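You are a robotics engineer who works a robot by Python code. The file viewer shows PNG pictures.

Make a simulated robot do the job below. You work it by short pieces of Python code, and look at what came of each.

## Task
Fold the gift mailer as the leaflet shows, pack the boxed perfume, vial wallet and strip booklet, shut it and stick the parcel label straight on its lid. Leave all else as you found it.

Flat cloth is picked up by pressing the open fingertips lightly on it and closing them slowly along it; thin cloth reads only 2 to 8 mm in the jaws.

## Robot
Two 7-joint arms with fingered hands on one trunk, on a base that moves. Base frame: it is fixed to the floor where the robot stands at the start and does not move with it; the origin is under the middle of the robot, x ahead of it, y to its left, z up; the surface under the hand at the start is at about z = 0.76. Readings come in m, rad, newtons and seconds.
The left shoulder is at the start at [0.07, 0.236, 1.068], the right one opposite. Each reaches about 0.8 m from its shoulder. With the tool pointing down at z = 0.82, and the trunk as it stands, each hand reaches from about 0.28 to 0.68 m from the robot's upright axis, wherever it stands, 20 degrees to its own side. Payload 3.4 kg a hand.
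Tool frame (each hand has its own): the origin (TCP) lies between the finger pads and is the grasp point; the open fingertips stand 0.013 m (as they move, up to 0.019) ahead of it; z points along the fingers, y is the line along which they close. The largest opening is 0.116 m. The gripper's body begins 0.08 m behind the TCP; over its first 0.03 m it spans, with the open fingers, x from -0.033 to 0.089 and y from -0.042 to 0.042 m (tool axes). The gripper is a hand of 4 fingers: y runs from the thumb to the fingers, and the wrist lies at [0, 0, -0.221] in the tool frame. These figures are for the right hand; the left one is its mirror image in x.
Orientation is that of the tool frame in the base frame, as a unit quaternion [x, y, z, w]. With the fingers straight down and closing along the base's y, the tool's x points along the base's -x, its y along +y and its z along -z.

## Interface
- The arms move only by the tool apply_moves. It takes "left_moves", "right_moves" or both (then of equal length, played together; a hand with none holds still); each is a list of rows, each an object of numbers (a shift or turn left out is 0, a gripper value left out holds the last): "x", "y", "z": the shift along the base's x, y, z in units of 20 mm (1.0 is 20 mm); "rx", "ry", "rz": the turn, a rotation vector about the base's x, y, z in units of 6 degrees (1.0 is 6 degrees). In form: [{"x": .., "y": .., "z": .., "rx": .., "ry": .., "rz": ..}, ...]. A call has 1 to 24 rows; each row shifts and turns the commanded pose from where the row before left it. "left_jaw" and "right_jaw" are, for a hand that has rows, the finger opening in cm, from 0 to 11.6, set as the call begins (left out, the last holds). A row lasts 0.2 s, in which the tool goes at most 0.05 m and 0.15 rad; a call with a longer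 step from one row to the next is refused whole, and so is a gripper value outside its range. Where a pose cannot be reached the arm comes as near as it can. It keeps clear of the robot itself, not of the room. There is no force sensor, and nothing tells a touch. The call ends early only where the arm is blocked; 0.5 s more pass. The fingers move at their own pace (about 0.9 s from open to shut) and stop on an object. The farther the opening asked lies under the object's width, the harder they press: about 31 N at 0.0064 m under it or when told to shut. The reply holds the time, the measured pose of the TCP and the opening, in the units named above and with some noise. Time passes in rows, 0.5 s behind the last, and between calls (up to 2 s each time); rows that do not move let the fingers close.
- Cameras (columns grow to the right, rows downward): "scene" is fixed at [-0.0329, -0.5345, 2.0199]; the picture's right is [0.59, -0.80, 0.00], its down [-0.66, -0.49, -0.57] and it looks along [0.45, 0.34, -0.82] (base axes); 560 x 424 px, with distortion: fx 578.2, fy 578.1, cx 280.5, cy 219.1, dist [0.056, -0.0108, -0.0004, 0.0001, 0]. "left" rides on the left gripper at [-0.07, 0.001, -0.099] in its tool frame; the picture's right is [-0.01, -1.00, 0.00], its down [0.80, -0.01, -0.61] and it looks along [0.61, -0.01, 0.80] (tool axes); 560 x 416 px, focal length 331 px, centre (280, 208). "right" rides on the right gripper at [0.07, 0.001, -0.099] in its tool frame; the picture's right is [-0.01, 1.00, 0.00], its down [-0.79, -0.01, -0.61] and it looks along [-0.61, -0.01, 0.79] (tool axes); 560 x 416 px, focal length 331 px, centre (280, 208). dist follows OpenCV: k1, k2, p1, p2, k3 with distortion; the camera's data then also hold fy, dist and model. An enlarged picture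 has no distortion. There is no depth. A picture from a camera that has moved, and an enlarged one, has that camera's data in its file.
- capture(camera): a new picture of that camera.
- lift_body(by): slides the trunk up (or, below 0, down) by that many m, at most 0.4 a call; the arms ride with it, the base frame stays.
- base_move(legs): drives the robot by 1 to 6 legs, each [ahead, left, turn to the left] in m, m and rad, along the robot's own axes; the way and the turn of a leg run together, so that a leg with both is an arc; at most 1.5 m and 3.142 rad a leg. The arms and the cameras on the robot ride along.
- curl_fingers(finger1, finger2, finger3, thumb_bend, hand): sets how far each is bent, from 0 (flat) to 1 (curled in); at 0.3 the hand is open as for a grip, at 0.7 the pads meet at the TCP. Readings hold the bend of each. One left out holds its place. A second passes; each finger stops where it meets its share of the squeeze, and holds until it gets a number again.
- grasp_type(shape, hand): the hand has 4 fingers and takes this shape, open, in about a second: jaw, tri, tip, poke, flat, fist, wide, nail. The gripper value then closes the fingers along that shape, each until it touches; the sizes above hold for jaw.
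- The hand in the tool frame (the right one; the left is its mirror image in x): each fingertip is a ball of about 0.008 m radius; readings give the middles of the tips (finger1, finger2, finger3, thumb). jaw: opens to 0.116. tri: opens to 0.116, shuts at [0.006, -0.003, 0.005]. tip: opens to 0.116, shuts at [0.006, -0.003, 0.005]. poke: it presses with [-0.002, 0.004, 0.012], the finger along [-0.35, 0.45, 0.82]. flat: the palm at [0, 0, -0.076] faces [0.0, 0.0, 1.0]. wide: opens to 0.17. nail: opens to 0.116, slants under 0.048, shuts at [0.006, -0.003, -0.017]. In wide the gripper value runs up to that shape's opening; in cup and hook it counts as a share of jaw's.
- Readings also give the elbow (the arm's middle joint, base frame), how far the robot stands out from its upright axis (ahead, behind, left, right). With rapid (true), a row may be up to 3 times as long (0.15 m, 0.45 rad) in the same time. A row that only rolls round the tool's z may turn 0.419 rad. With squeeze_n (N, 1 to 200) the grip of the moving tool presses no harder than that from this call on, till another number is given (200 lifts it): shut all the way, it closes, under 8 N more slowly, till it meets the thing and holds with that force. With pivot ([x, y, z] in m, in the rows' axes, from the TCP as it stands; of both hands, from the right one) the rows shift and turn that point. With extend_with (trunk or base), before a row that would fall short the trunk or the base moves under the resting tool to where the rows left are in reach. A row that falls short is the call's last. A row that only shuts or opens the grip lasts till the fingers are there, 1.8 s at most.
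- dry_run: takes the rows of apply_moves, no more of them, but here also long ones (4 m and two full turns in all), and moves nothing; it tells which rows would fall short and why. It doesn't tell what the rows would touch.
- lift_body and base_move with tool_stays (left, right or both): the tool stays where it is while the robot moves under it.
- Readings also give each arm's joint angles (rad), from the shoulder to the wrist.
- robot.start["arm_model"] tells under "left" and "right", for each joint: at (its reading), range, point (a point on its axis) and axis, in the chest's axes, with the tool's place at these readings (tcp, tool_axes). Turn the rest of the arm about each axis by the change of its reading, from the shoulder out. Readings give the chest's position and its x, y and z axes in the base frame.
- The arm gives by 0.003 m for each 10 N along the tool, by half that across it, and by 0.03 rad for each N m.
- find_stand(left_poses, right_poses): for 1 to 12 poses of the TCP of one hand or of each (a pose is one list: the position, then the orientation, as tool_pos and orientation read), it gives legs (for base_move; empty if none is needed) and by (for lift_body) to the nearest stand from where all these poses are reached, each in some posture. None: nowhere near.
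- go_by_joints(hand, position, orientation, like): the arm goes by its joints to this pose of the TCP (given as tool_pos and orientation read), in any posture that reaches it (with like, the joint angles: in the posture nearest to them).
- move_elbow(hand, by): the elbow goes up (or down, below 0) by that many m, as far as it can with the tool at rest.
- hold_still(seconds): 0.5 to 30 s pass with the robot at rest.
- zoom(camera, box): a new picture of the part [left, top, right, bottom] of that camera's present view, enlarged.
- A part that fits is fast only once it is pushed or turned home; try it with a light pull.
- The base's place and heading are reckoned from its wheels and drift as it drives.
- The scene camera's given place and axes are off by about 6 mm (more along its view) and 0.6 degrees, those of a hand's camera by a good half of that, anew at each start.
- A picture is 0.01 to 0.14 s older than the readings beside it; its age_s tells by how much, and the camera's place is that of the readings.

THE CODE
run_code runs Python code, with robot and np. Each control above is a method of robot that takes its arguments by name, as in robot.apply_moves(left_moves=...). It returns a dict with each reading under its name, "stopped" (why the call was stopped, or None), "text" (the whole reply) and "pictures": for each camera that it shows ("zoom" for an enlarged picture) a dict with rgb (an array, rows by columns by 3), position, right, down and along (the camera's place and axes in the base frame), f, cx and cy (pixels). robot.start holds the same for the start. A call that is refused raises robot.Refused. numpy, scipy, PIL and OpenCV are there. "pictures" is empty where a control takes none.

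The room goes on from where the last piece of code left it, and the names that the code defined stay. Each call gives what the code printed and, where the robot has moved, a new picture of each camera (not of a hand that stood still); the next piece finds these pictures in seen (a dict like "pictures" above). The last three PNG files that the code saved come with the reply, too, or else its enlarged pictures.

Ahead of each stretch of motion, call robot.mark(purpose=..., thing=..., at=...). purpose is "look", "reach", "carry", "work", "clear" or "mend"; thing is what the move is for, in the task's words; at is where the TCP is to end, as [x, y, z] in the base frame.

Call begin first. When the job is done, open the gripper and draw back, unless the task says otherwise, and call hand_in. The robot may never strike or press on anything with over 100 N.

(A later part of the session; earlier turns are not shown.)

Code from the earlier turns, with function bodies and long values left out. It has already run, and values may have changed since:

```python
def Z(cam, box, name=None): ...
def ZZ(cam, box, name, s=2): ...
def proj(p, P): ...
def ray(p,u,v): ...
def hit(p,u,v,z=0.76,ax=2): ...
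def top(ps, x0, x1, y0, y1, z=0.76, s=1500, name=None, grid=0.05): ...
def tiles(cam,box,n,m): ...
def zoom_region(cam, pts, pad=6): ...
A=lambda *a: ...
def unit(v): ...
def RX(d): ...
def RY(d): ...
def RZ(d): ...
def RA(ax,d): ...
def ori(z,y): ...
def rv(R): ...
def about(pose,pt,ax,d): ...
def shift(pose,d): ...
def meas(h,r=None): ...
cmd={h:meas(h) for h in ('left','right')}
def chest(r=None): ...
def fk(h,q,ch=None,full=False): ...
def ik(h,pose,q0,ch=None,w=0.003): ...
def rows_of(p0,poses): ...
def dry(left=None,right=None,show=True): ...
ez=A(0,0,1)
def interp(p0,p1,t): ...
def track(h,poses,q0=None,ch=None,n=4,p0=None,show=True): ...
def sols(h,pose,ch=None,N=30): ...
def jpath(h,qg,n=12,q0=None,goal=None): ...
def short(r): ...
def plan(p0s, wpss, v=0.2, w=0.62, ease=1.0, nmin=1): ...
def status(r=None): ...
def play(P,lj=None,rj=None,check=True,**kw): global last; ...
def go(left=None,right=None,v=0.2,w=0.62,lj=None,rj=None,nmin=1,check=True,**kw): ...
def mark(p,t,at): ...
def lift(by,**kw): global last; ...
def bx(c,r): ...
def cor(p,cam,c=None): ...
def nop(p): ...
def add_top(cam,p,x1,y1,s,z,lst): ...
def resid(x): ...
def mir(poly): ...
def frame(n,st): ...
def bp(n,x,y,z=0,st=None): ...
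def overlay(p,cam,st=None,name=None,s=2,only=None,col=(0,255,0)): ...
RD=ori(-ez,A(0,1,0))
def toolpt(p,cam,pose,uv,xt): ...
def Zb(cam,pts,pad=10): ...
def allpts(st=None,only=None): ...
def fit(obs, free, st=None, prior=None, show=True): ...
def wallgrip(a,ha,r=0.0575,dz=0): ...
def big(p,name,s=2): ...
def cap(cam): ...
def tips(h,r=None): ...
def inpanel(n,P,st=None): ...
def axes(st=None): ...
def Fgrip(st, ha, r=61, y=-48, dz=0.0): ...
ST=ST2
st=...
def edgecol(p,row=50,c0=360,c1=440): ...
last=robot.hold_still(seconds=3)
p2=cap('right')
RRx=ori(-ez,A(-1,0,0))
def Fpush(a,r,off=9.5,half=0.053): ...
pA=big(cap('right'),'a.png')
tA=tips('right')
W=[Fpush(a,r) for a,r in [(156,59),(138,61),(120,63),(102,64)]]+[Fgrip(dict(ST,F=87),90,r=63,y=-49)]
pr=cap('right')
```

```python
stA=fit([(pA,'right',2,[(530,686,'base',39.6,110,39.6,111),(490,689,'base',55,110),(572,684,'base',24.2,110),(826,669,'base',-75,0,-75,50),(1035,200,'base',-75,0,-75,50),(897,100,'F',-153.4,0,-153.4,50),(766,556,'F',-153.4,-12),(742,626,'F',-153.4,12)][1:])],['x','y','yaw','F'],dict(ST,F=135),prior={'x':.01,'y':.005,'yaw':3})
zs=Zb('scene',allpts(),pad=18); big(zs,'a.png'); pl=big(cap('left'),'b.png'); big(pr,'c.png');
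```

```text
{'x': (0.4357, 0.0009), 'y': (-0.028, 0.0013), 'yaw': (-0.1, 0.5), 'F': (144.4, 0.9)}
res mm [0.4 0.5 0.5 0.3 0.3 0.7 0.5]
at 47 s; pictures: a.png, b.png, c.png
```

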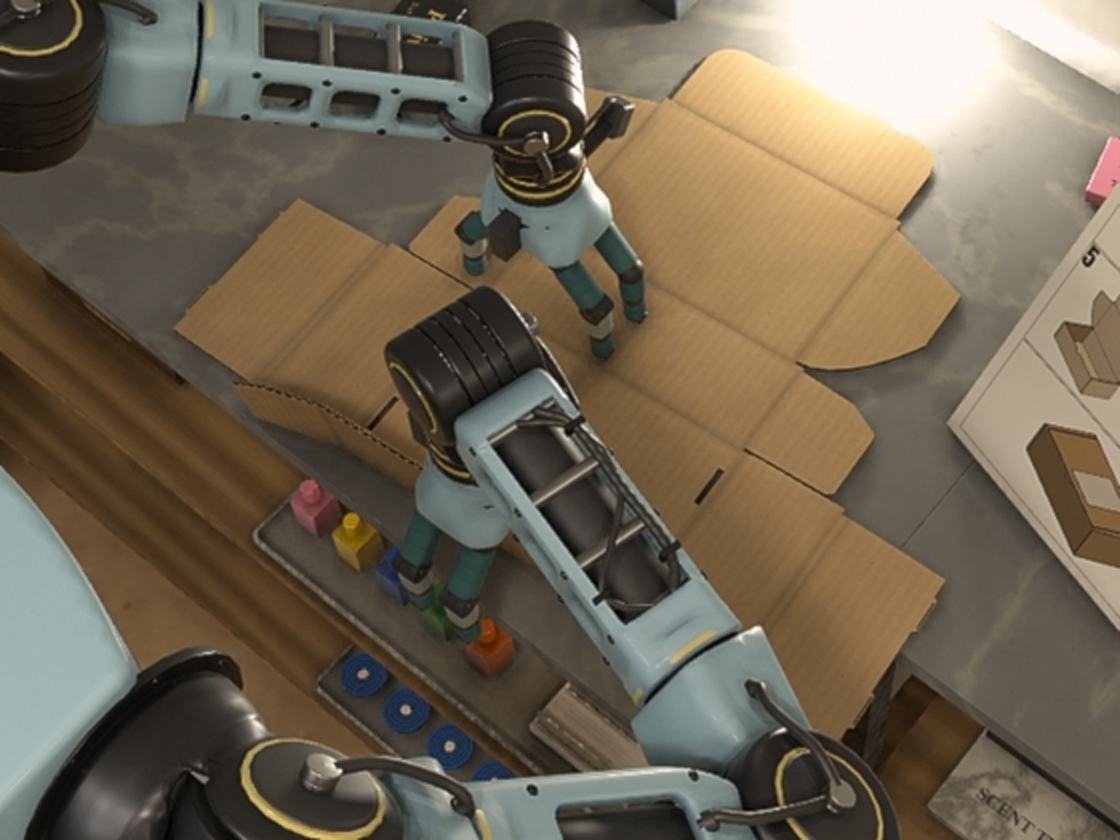

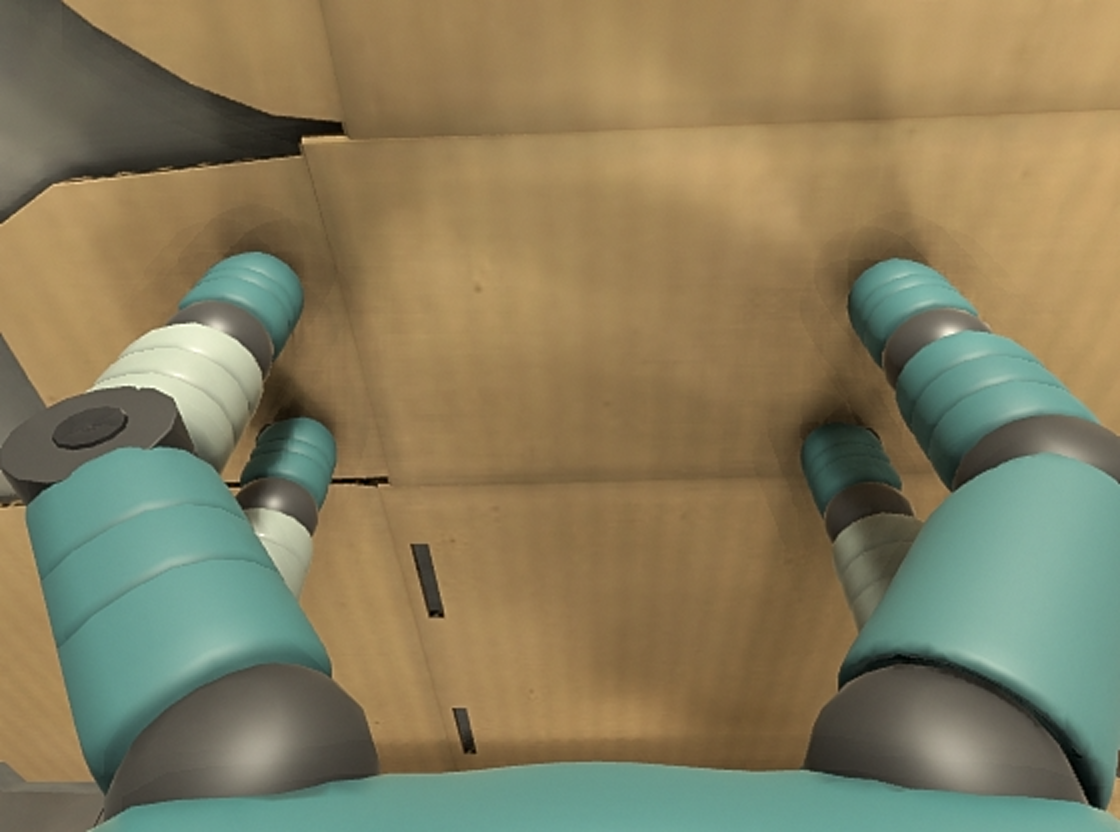

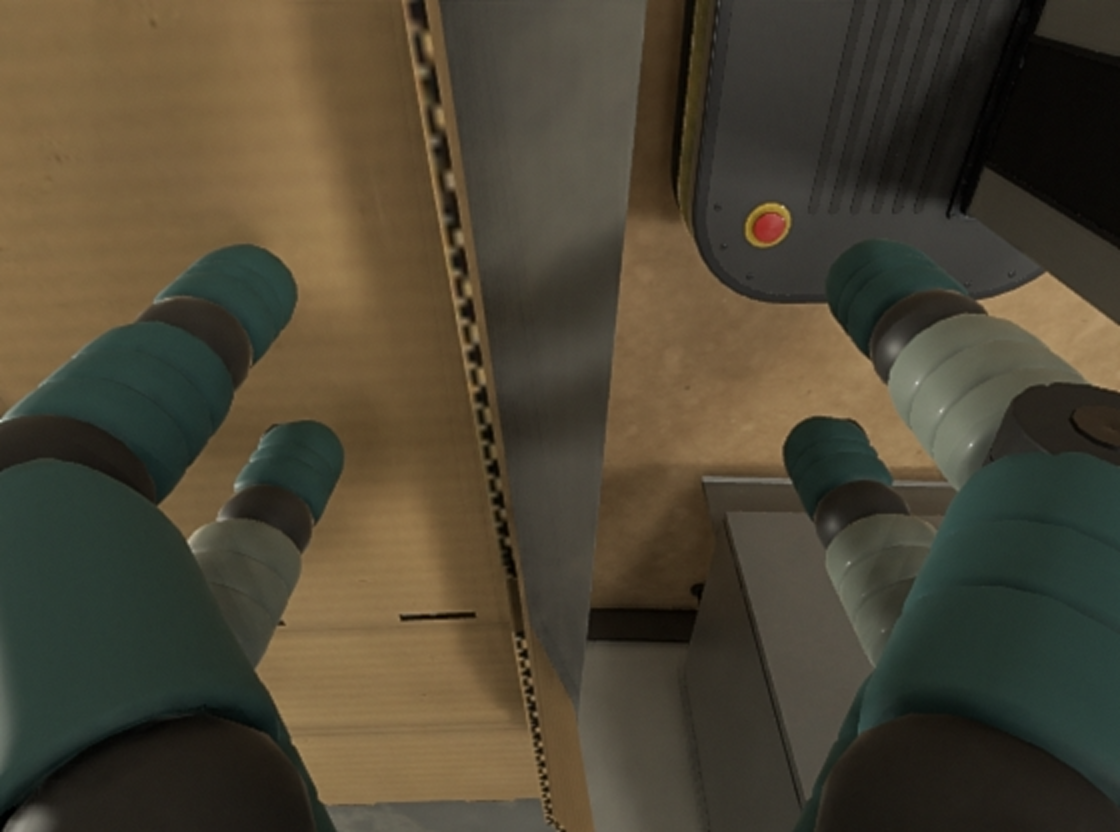

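```python
ST=fit([(zs,'scene',2,[(944,580,'iR',69,-278.2),(842,508,'oR',76,-195.5),(174,327,'iL',-69,278.2),(299,199,'iL',69,278.2),(960,298,'dR',269,-174.9),(898,219,'lid',301,-105.4),(874,437,'eBR',135.7,-183.5),(235,381,'eFL',-135.7,183.5),(720,470,'base',55,-110),(370,428,'base',-55,110)]),
 (pl,'left',2,[(419,544,'base',55,110),(436,616,'base',24.2,110),(470,753,'base',-55,110),(302,138,'B',154.1,113.3),(1000,474,'base',75,0,75,50)]),
 (pr,'right',2,[(400,618,'base',-24.2,110),(475,614,'base',-55,110),(427,100,'F',-153.4,0,-153.4,50),(509,578,'F',-153.4,-12),(519,636,'F',-153.4,12)])],['x','y','yaw','F'],dict(ST,F=85))
overlay(zs,'scene',name='a.png'); overlay(pr,'right',name='b.png');
```

```text
{'x': (0.4525, 0.0004), 'y': (-0.0306, 0.0004), 'yaw': (2.7, 0.1), 'F': (83.5, 0.6)}
res mm [ 0.4  1.   1.   1.5  1.3  2.9  0.6 16.1  0.8  1.2  0.3  0.5  0.5  1.   1.3  2.5  2.3  0.9  2.9  0.6]
at 47 s; pictures: a.png, b.png
```

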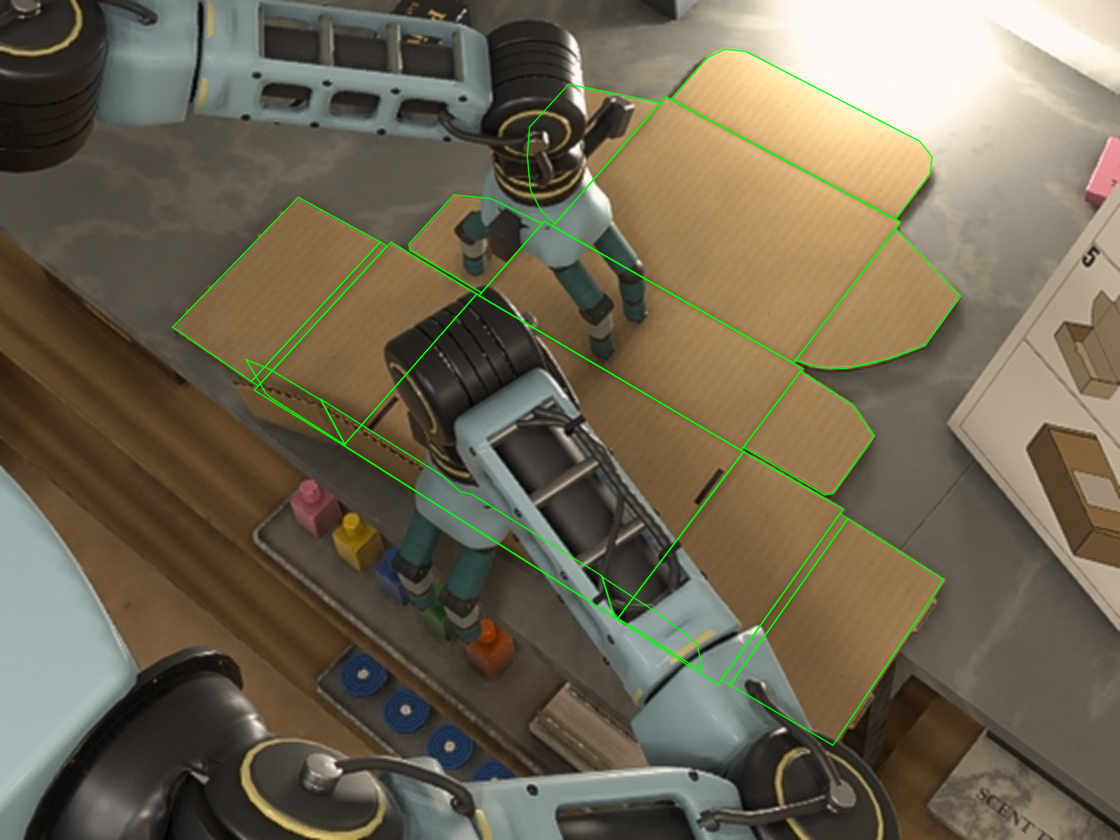

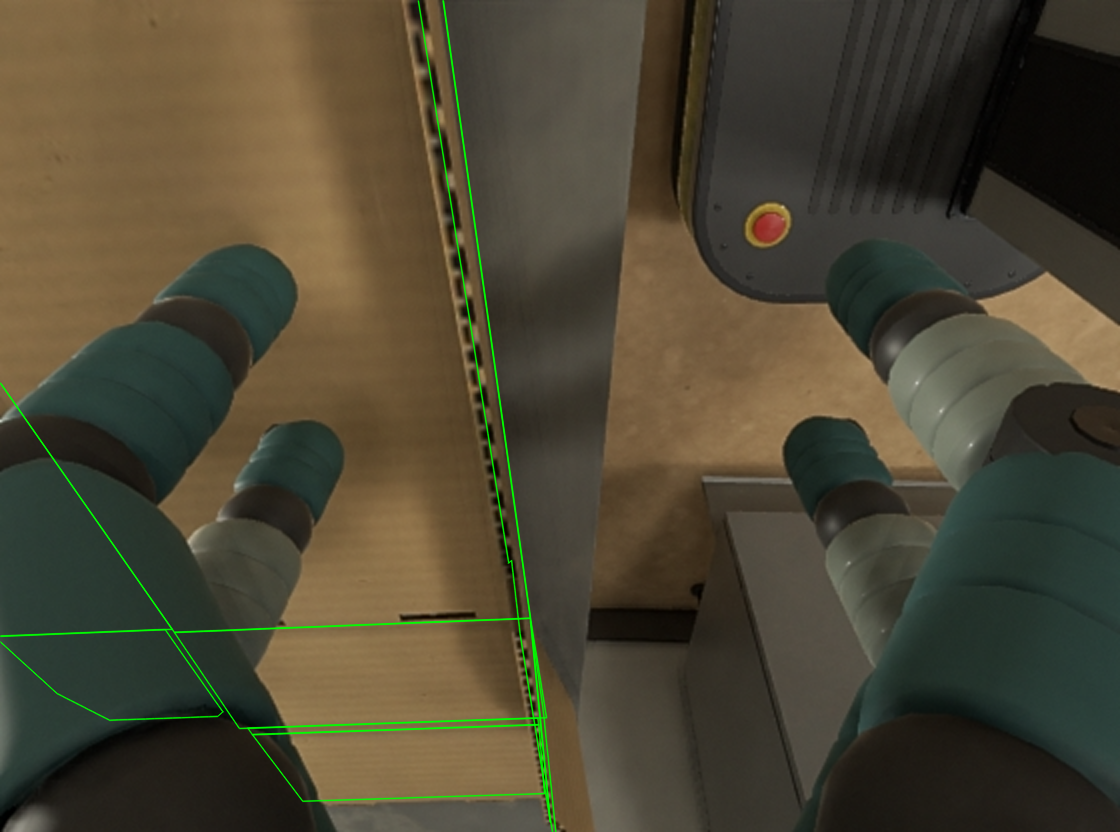

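```python
z1=big(Zb('scene',allpts(only=['eFL'])+[bp('oL',-76,195),bp('base',-60,60)],pad=14),'a.png')
z2=ZZ('right',[220,290,340,416],'b.png')
st=fit([(zs,'scene',2,[(235,381,'eFL',-135.7,183.5),(249,414,'eFL',-80,182.5)]),(pr,'right',2,[(578,705,'eFL',-78.3,179.5),(427,100,'F',-153.4,0,-153.4,50)])],['F','eFL'])
print(bp('eFL',-78.3,179.5,0,st))
```

```text
{'F': (84.5, 0.8), 'eFL': (-14.6, 0.8)}
res mm [1.7 3.6 2.1 0.5]
[0.3526 0.1417 0.7625]
at 47 s; pictures: a.png, b.png
```

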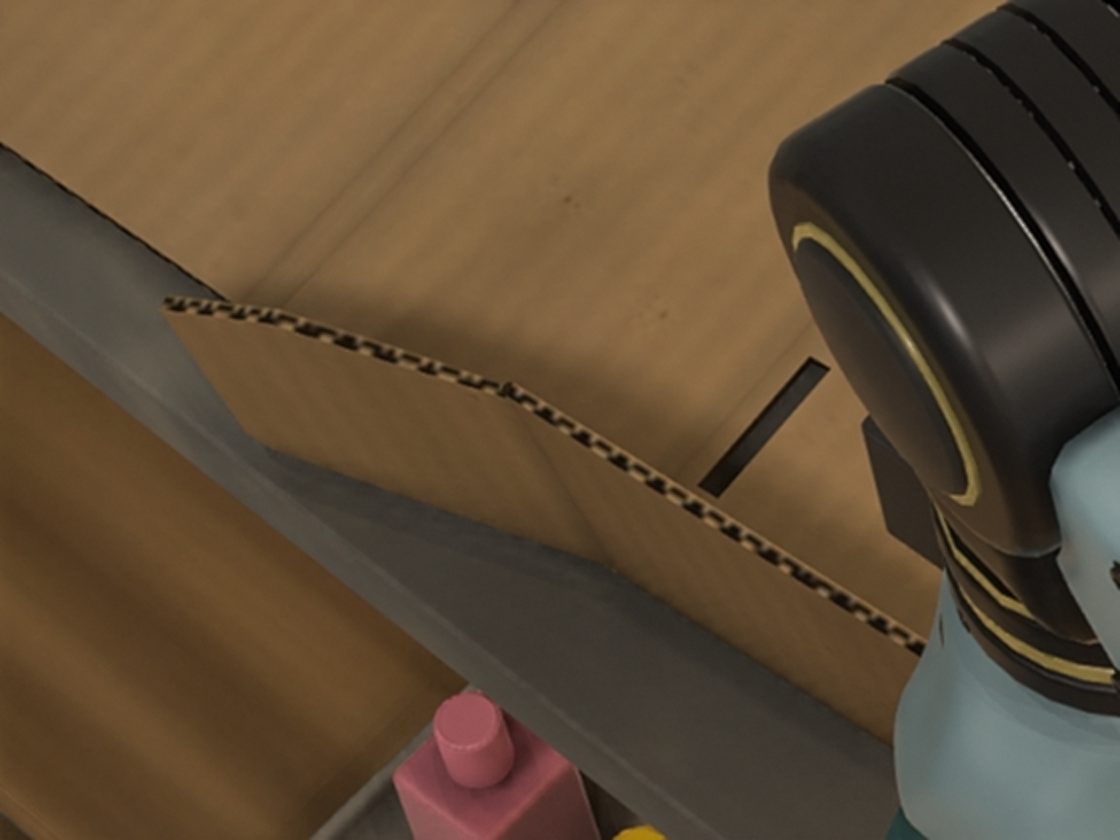

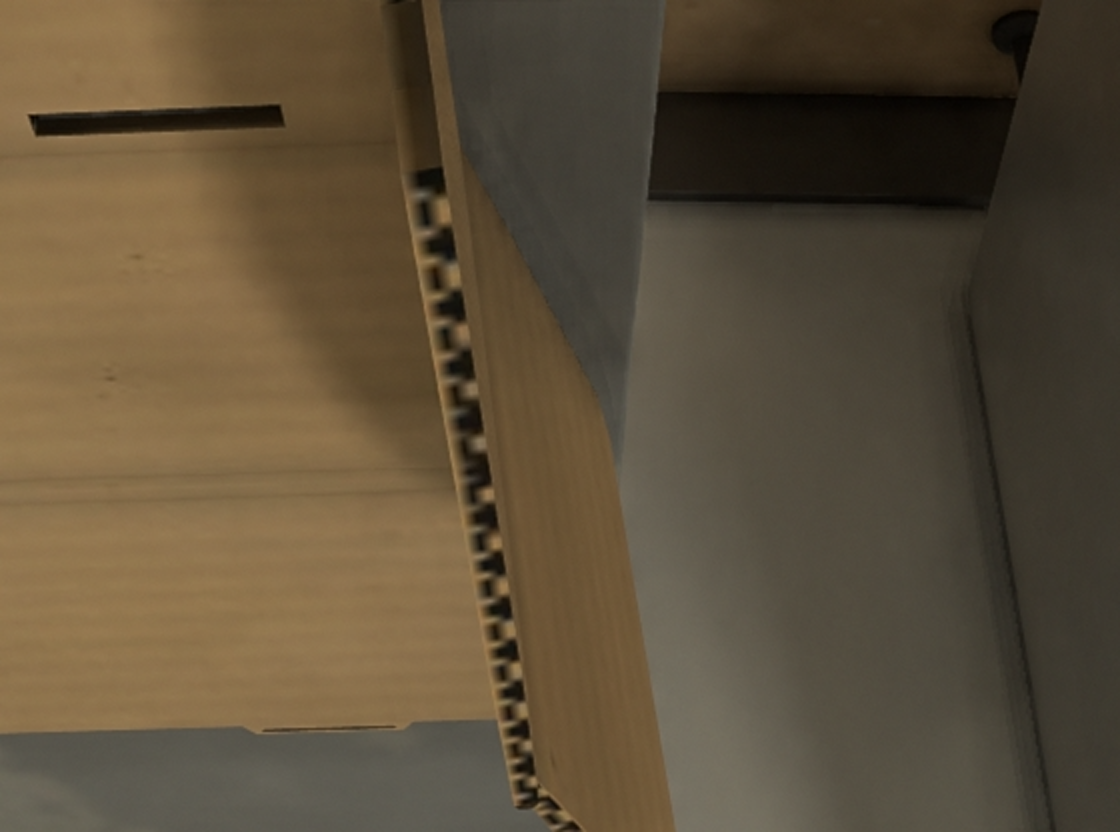

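```python
ST.update(F=84,eFL=-15)
g1=Fgrip(ST,84,r=62,y=-49)
mark('reach','gift mailer front wall',g1[0])
go(left=[shift(cmd['left'],(0,0,0.014))],right=[g1],v=0.06,w=0.4,rj=2.0)
go(right=[g1],rj=0)
print(last['right_fingertips'])
ST2=dict(ST,x=0.412,y=-0.028,yaw=0.0)
g2=Fgrip(ST2,84,r=62,y=-49,dz=0.0015)
pL=(bp('B',124,80,0,ST2)+A(0,0,0.0012+0.013),RD)
mark('carry','gift mailer',g2[0])
go(left=[shift(pL,(0,0,0.008))],right=[g2],v=0.06,w=0.3)
go(left=[shift(pL,(0,0,-0.0065))],v=0.05)
status(); print(last['right_fingertips'])
ST=ST2
pr=cap('right'); pl=cap('left')
overlay(Zb('scene',allpts(),pad=14),'scene',name='a.png'); overlay(pr,'right',name='b.png'); overlay(pl,'left',name='c.png');
```

```text
[[0.0187, 0.007, 0.0041], [-0.0186, 0.007, 0.0037], [-0.0186, -0.0067, 0.0049], [0.019, -0.0044, 0.0042]]
left [0.5344 0.0505 0.7741] err mm [-1.2 -1.3  5.6] deg [-0.   0.   0.1] w 0.0981 q [ 1.31  0.18 -1.78  1.04 -1.67  1.22 -0.66] elb [0.33 0.26 1.1 ]
right [ 0.3295 -0.0769  0.8289] err mm [-0.8 -0.   1.1] deg [ 0.2 -0.1  0.2] w 0.0 q [ 0.75  0.62 -1.28  2.22  0.8  -1.74 -1.73] elb [ 0.24 -0.37  1.01]
stopped None t 53.0 chest [0.0022, -0.0022, 1.1777] base [-0.0016, -0.0011, -0.0]
[[0.0187, 0.007, 0.0041], [-0.0186, 0.007, 0.0037], [-0.0186, -0.0067, 0.0049], [0.019, -0.0044, 0.0042]]
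at 53 s; pictures: scene, right, left, a.png, b.png, c.png
```

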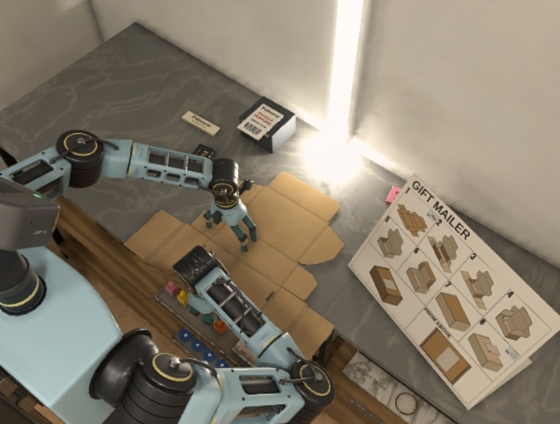

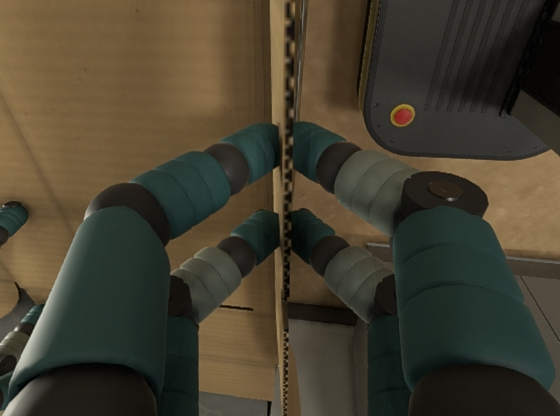

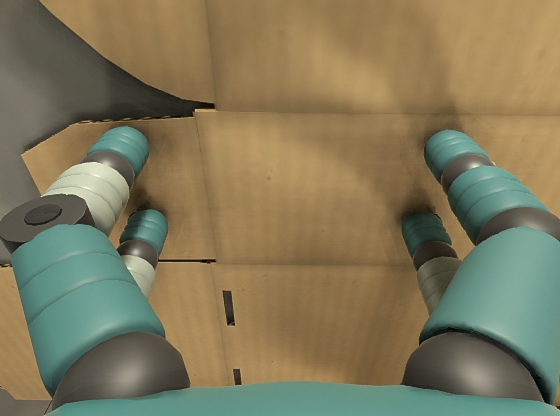

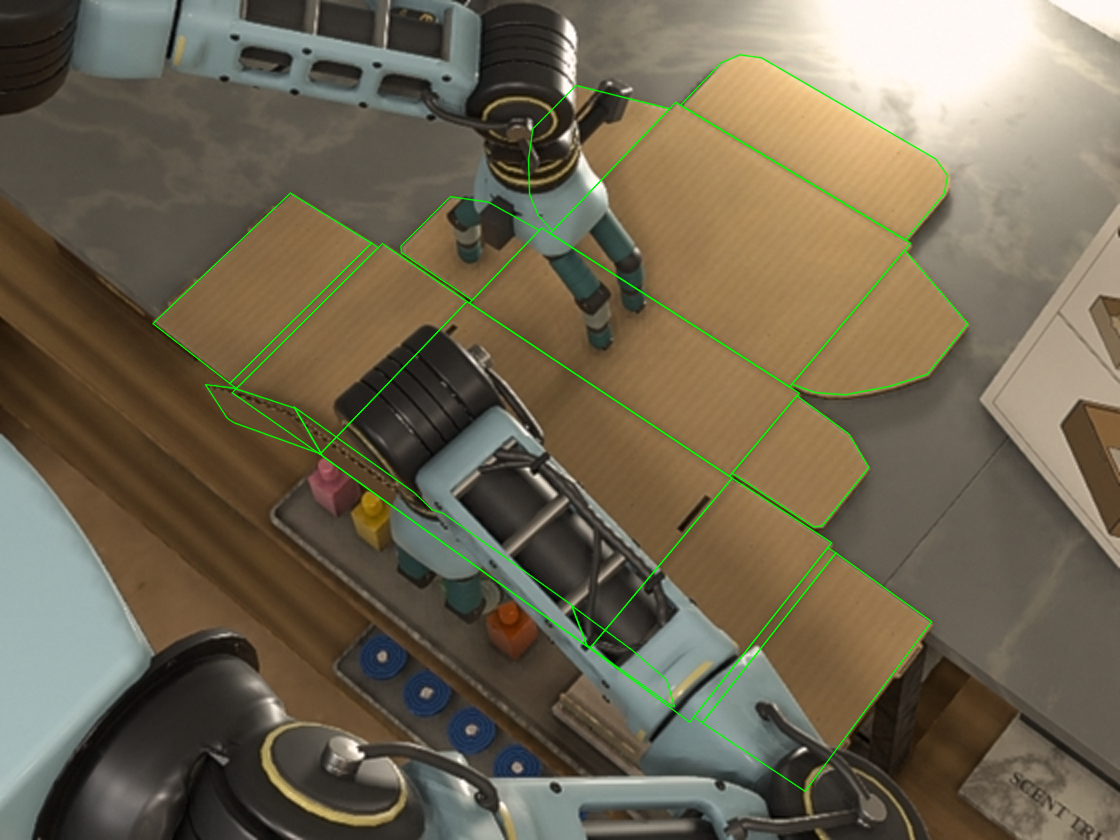

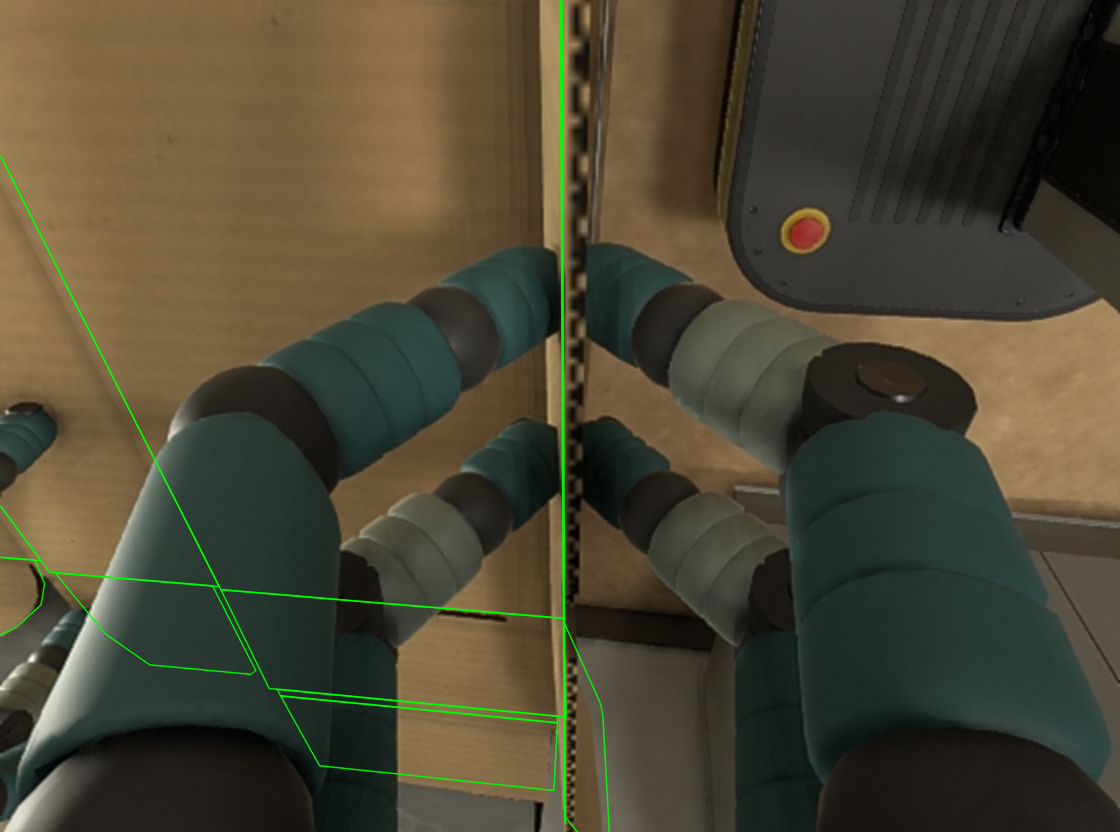

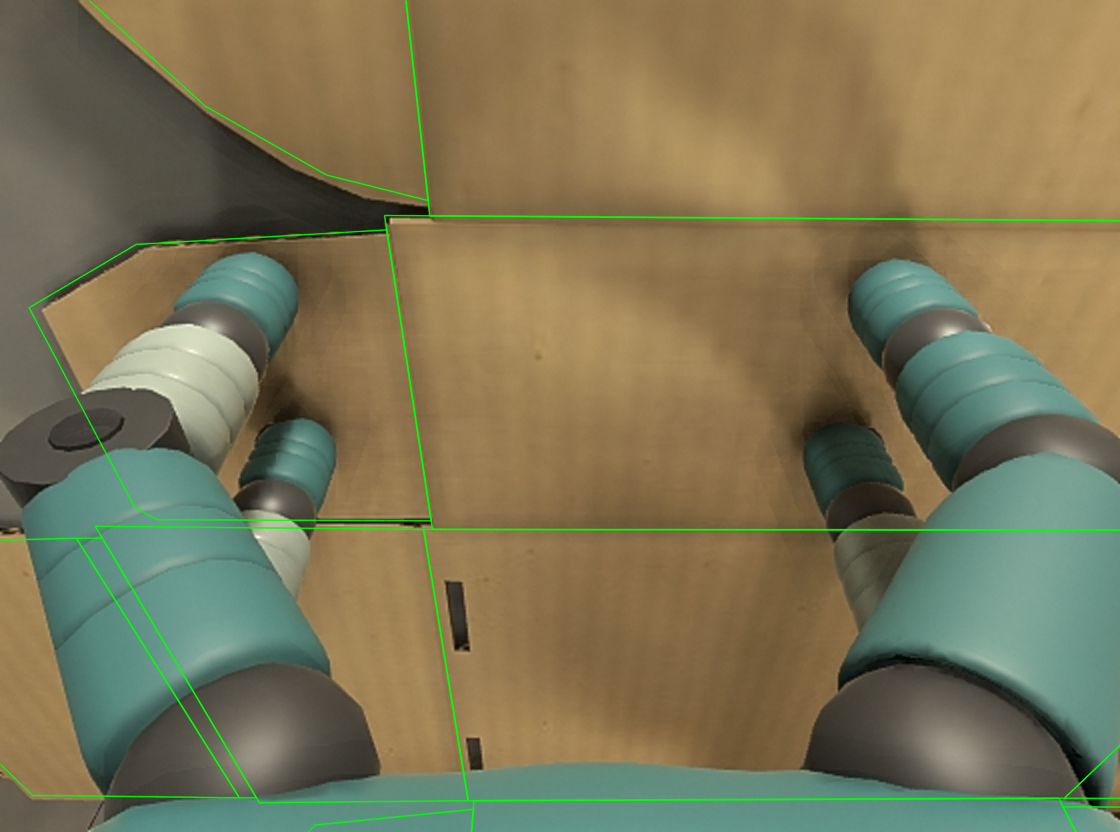

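```python
ST.update(x=0.413)
def tilted(st,tau):
    bc=bp('base',75,0,0,st); s=dict(st,pitch=tau,B=tau)
    d=bc-bp('base',75,0,0,s); s['x']+=d[0]; s['y']+=d[1]; s['z']+=d[2]; return s
def Tpose(tau): return Fgrip(tilted(ST,tau),84+tau*27/56,r=63,y=-49,dz=0.0015)
W=[Tpose(t) for t in (8,16,24,32,40,48,56)]
print(W[-1][0])
mark('work','fold back wall',W[-1][0])
go(right=W,v=0.08)
status(); print(last['right_fingertips'],last['left_fingertips'])
st=tilted(ST,56)
overlay(Zb('scene',allpts(st),pad=14),'scene',st,name='a.png'); overlay(cap('left'),'left',st,name='c.png');
```

```text
[ 0.4537 -0.0769  0.9304]
left [0.5345 0.052  0.7746] err mm [-1.1  0.2  6.1] deg [0.1 0.  0.2] w 0.0996 q [ 1.31  0.18 -1.78  1.04 -1.67  1.22 -0.66] elb [0.33 0.26 1.1 ]
right [ 0.4505 -0.0766  0.9332] err mm [-3.2  0.3  2.8] deg [0.1 0.9 0.1] w 0.0 q [ 1.35  0.36 -1.36  1.34  1.66 -1.86 -2.14] elb [ 0.33 -0.31  1.12]
stopped None t 56.0 chest [0.0025, -0.0017, 1.1784] base [-0.0016, -0.0011, -0.0]
[[0.0198, 0.0054, 0.0034], [-0.0193, 0.0064, 0.0026], [-0.0188, -0.0075, 0.0038], [0.0201, -0.0068, 0.0056]] [[-0.0188, 0.0578, 0.0049], [0.019, 0.0582, 0.005], [0.0184, -0.0583, 0.0051], [-0.0185, -0.0585, 0.0055]]
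at 56 s; pictures: scene, right, a.png, c.png
```

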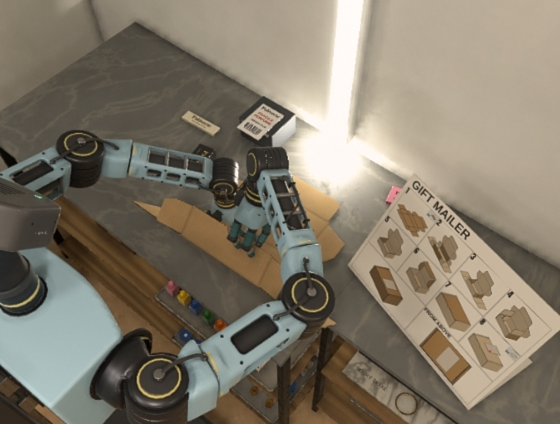

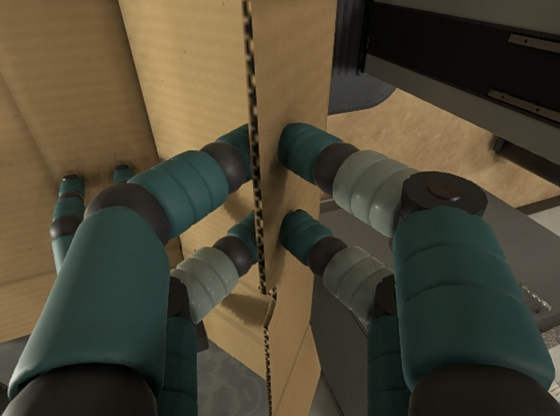

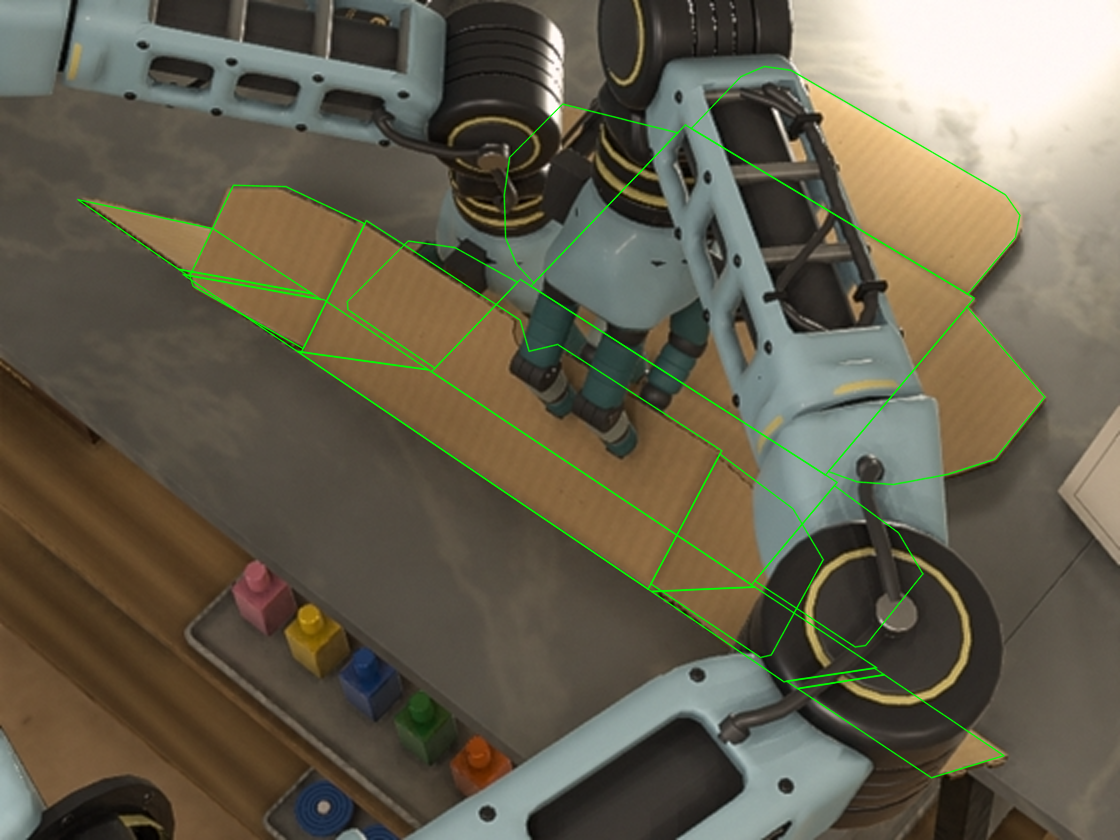

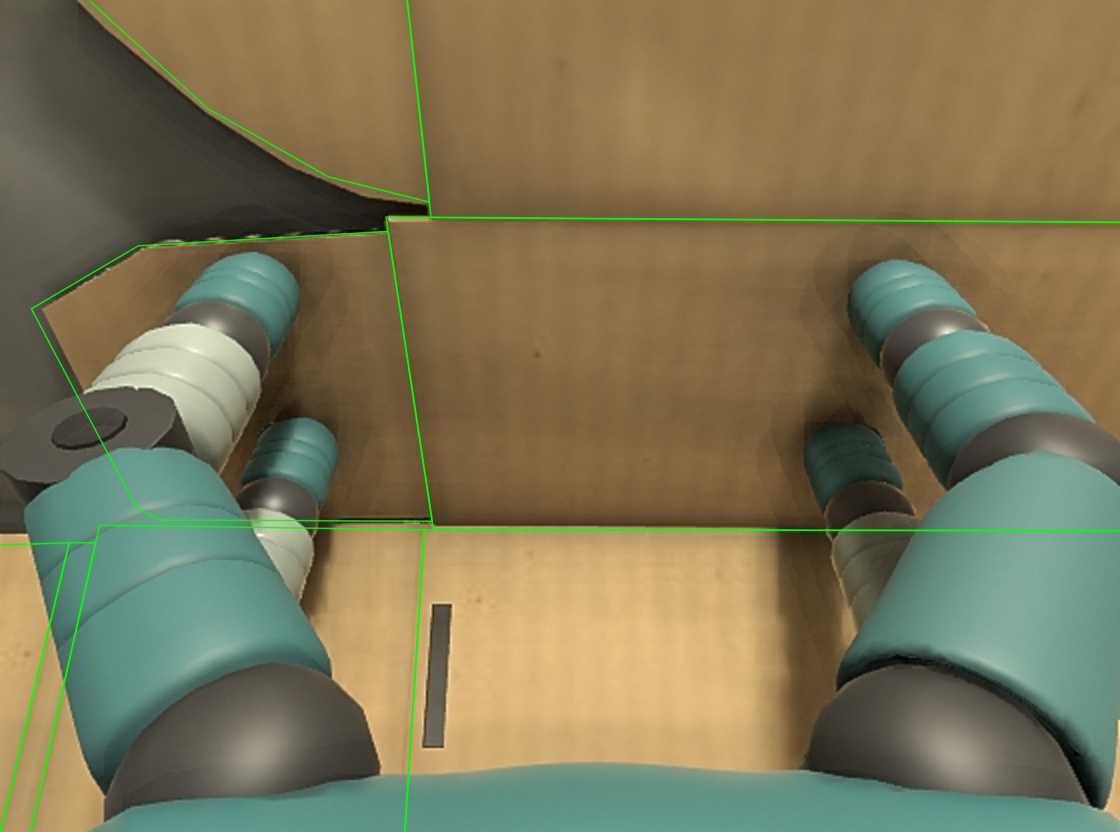

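```python
last=robot.hold_still(seconds=3)
def flapgrip(st,yaw=20,pit=15,xf=243,yf=150):
    R,_=frame('lid',st); u,v,n=R[:,0],R[:,1],R[:,2]
    d=-v*np.cos(np.radians(yaw))+u*np.sin(np.radians(yaw))
    z=d*np.cos(np.radians(pit))-n*np.sin(np.radians(pit))
    Rt=ori(z,-n)
    return (bp('dL',xf,yf,0,st)-0.004*z,Rt)
gF=flapgrip(dict(ST,B=22))
preL=(gF[0]-0.06*gF[1][:,2]+A(0,0,0.085),gF[1])
print(gF,preL[0])
mark('work','fold back wall',Tpose(0)[0])
go(right=[Tpose(t) for t in (48,40,32,26)],v=0.1)
l0_=cmd['left']
WL=[shift(l0_,(0,0.004,0.035)),(l0_[0]+A(0.005,0.05,0.10),interp(l0_,preL,0.25)[1]),(A(0.575,0.15,0.915),interp(l0_,preL,0.7)[1]),preL]
WR=[Tpose(26),Tpose(17),Tpose(8),Tpose(0)]
mark('reach','gift mailer lid',preL[0])
go(left=WL,right=WR,v=0.13,w=0.6,lj=5)
status()
zs=big(Zb('scene',allpts(dict(ST,B=25)),pad=14),'a.png'); pl=big(cap('left'),'b.png'); pr=big(cap('right'),'c.png')
```

```text
(array([0.6415, 0.1252, 0.824 ]), array([[-0.8713,  0.2798,  0.4033],
       [-0.342 ,  0.2432, -0.9077],
       [-0.352 , -0.9288, -0.1162]])) [0.6173 0.1796 0.916 ]
left [0.6162 0.1805 0.9195] err mm [-1.1  0.9  3.5] deg [-0.3  0.4  0.2] w 0.0499 q [ 0.75  0.73 -0.89  1.03 -0.51  0.98 -2.14] elb [0.23 0.4  1.03]
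right [ 0.3291 -0.0768  0.8285] err mm [-2.1  0.1 -0.2] deg [ 0.2 -0.   0. ] w 0.0 q [ 1.13  0.66 -1.63  2.22  0.99 -1.52 -1.56] elb [ 0.28 -0.38  1.08]
stopped None t 65.1 chest [0.0036, 0.0017, 1.1779] base [-0.0016, -0.0011, -0.0]
at 65 s; pictures: scene, right, left, a.png, b.png, c.png
```

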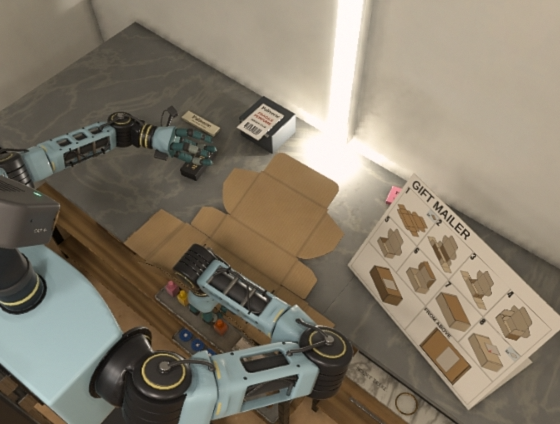

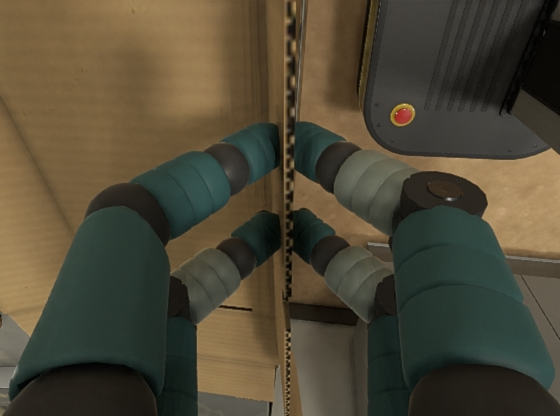

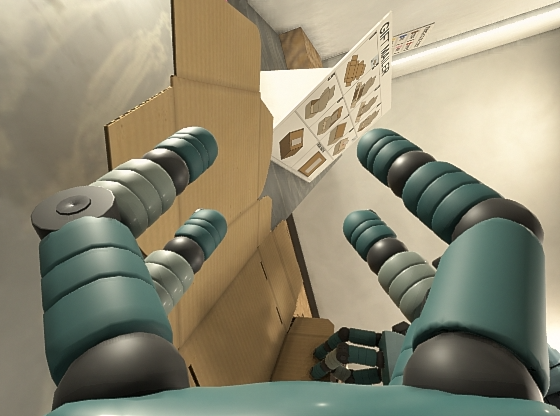

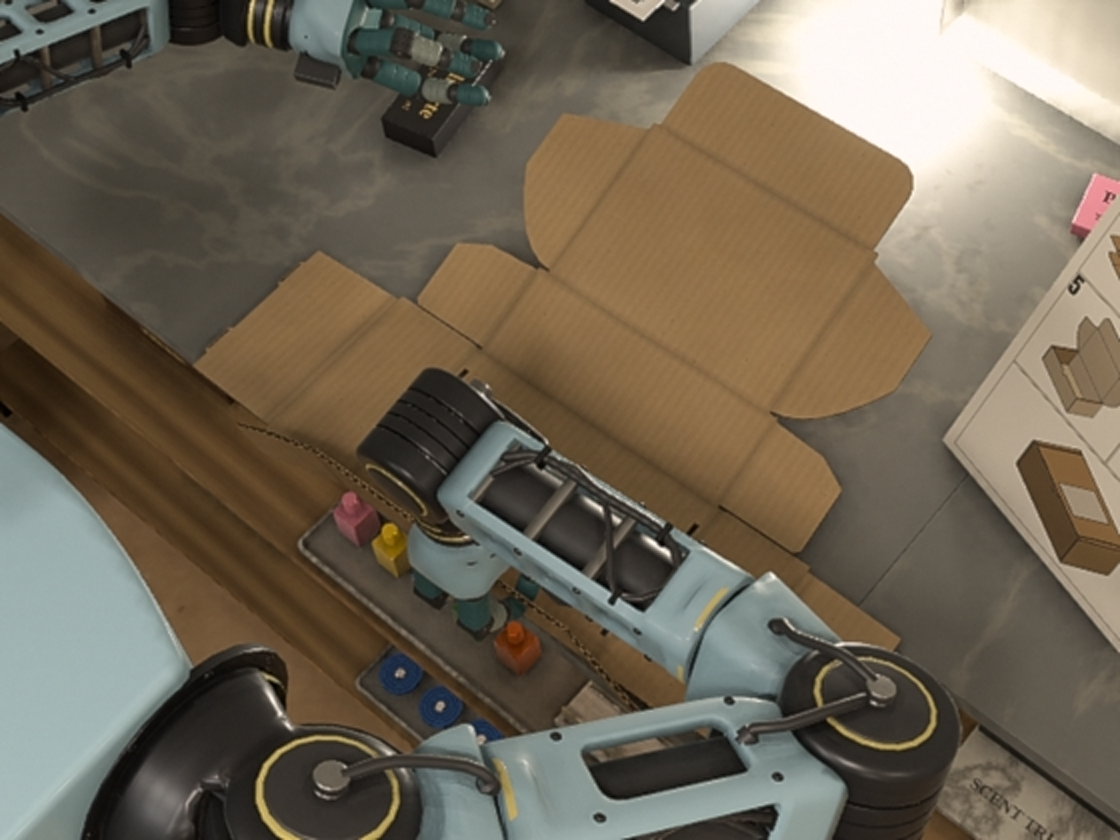

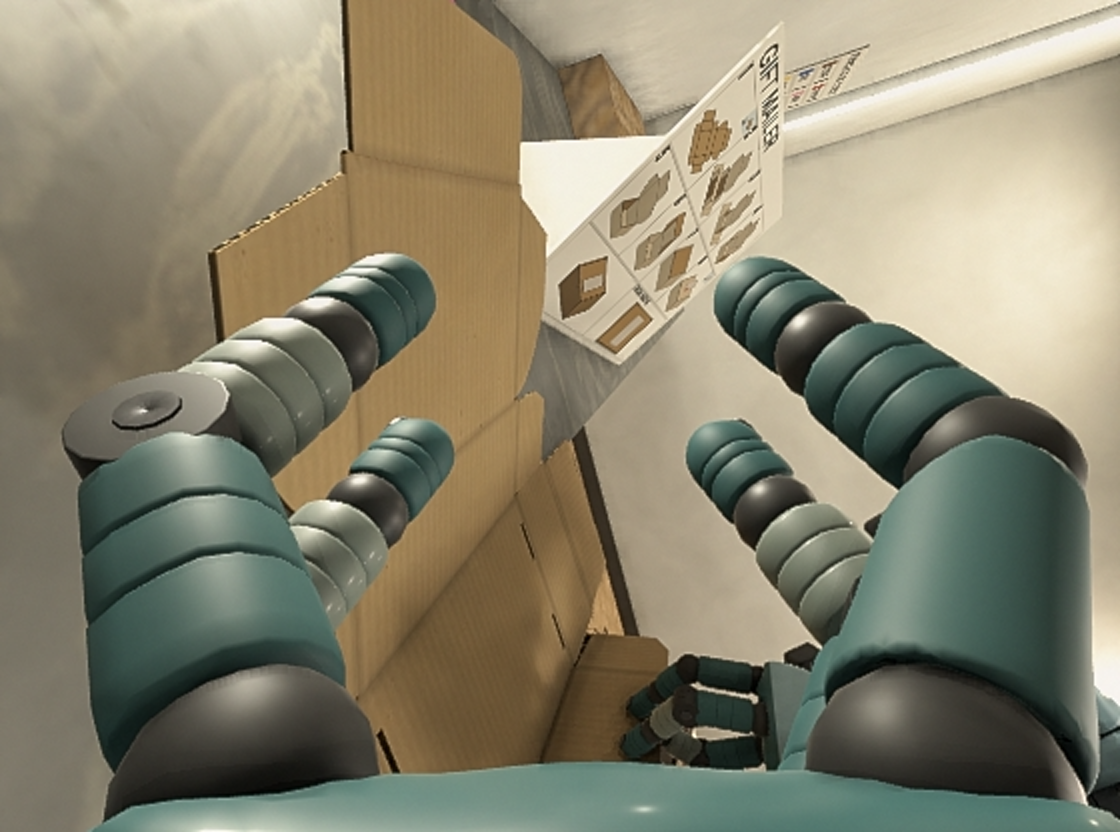

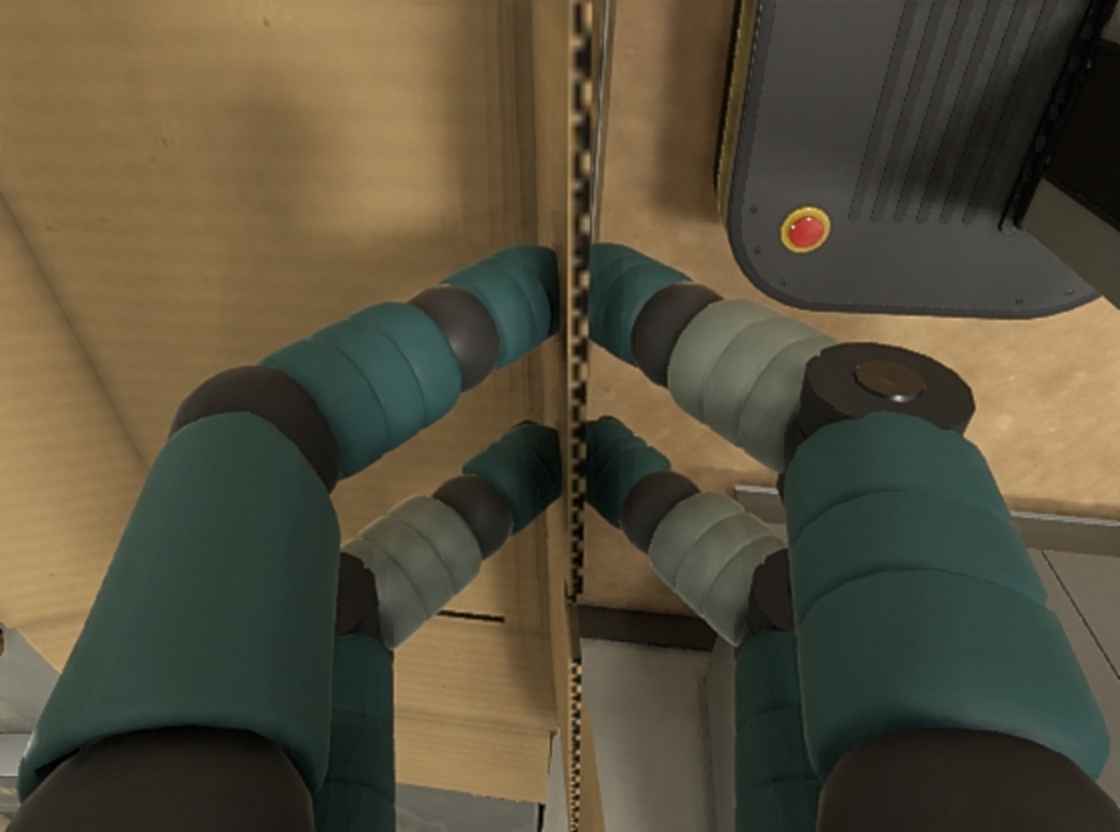

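```python
ST=fit([(zs,'scene',2,[(900,640,'iR',69,-278.2),(809,568,'oR',76,-195.5),(195,365,'iL',-69,278.2),(319,252,'iL',69,278.2),(931,337,'dR',269,-174.9),(564,114,'dL',269,174.9),(877,254,'lid',301,-105.4),(654,124,'lid',301,105.4),(841,489,'eBR',135.7,-183.5),(457,244,'eBL',135.7,183.5),(238,425,'eFL',-135.7,183.5),(695,524,'base',55,-110),(466,371,'base',55,110)]),
 (pl,'left',2,[(212,253,'dL',269,174.9),(344,152,'lid',301,105.4),(520,185,'lid',301,-105.4),(546,235,'dR',269,-174.9),(522,525,'base',55,-110),(564,648,'base',-55,-110),(381,732,'base',55,110),(667,653,'eFR',-135.7,-183.5),(586,634,'eFR',-78.3,-179.5)]),
 (pr,'right',2,[(503,619,'base',-55,110),(581,100,'F',-153.4,0,-153.4,50),(574,602,'F',-153.4,-12),(577,660,'F',-153.4,12),(540,803,'iL',-69,278.2)])],['x','y','yaw','F','B','lid','dL','dR','eFL','eFR'],dict(ST,B=25))
```

```text
{'x': (0.4145, 0.0006), 'y': (-0.0273, 0.0005), 'yaw': (-0.3, 0.1), 'F': (81.7, 0.7), 'B': (28.3, 2.2), 'lid': (-13.8, 3.3), 'dL': (-1.6, 1.4), 'dR': (-1.5, 1.3), 'eFL': (-15.4, 1.3), 'eFR': (-12.5, 6.6)}
res mm [ 0.3  0.1  1.4  2.4  1.4  1.2  1.1  2.7  1.2  5.1  1.1  1.1  1.7  0.7  0.2  0.7  0.8  3.7  7.   3.9 16.4  6.4  7.8  0.5  7.5  5.9 10.8]
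at 65 s; pictures: none, as the robot has not moved
```

```python
ob=[(zs,'scene',2,[(900,640,'iR',69,-278.2),(809,568,'oR',76,-195.5),(195,365,'iL',-69,278.2),(319,252,'iL',69,278.2),(931,337,'dR',269,-174.9),(564,114,'dL',269,174.9),(877,254,'lid',301,-105.4),(654,124,'lid',301,105.4),(841,489,'eBR',135.7,-183.5),(457,244,'eBL',135.7,183.5),(238,425,'eFL',-135.7,183.5),(695,524,'base',55,-110),(466,371,'base',55,110)]),
 (pl,'left',2,[(212,253,'dL',269,174.9),(344,152,'lid',301,105.4),(520,185,'lid',301,-105.4),(546,235,'dR',269,-174.9),(522,525,'base',55,-110),(564,648,'base',-55,-110),(381,732,'base',55,110)]),
 (pr,'right',2,[(503,619,'base',-55,110),(581,100,'F',-153.4,0,-153.4,50),(540,803,'iL',-69,278.2)])]
ST=fit(ob,['x','y','z','yaw','pitch','roll','F','B','lid','dL','dR','eFL'],prior={'z':0.003,'pitch':3,'roll':2})
overlay(zs,'scene',name='a.png'); overlay(pl,'left',name='b.png'); overlay(pr,'right',name='c.png');
```

```text
{'x': (0.4142, 0.0006), 'y': (-0.0286, 0.0006), 'z': (0.765, 0.001), 'yaw': (-0.1, 0.1), 'pitch': (3.7, 0.7), 'roll': (-0.2, 0.3), 'F': (77.9, 1.4), 'B': (30.3, 2.3), 'lid': (-11.2, 3.4), 'dL': (-0.7, 1.6), 'dR': (-1.3, 1.5), 'eFL': (-16.9, 1.5)}
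res mm [0.9 1.2 2.1 0.6 2.1 0.6 1.4 2.2 0.  3.  1.3 2.  1.5 1.1 0.3 0.3 0.3 2.3 3.4 3.  4.2 0.1 7.8]
at 65 s; pictures: a.png, b.png, c.png
```

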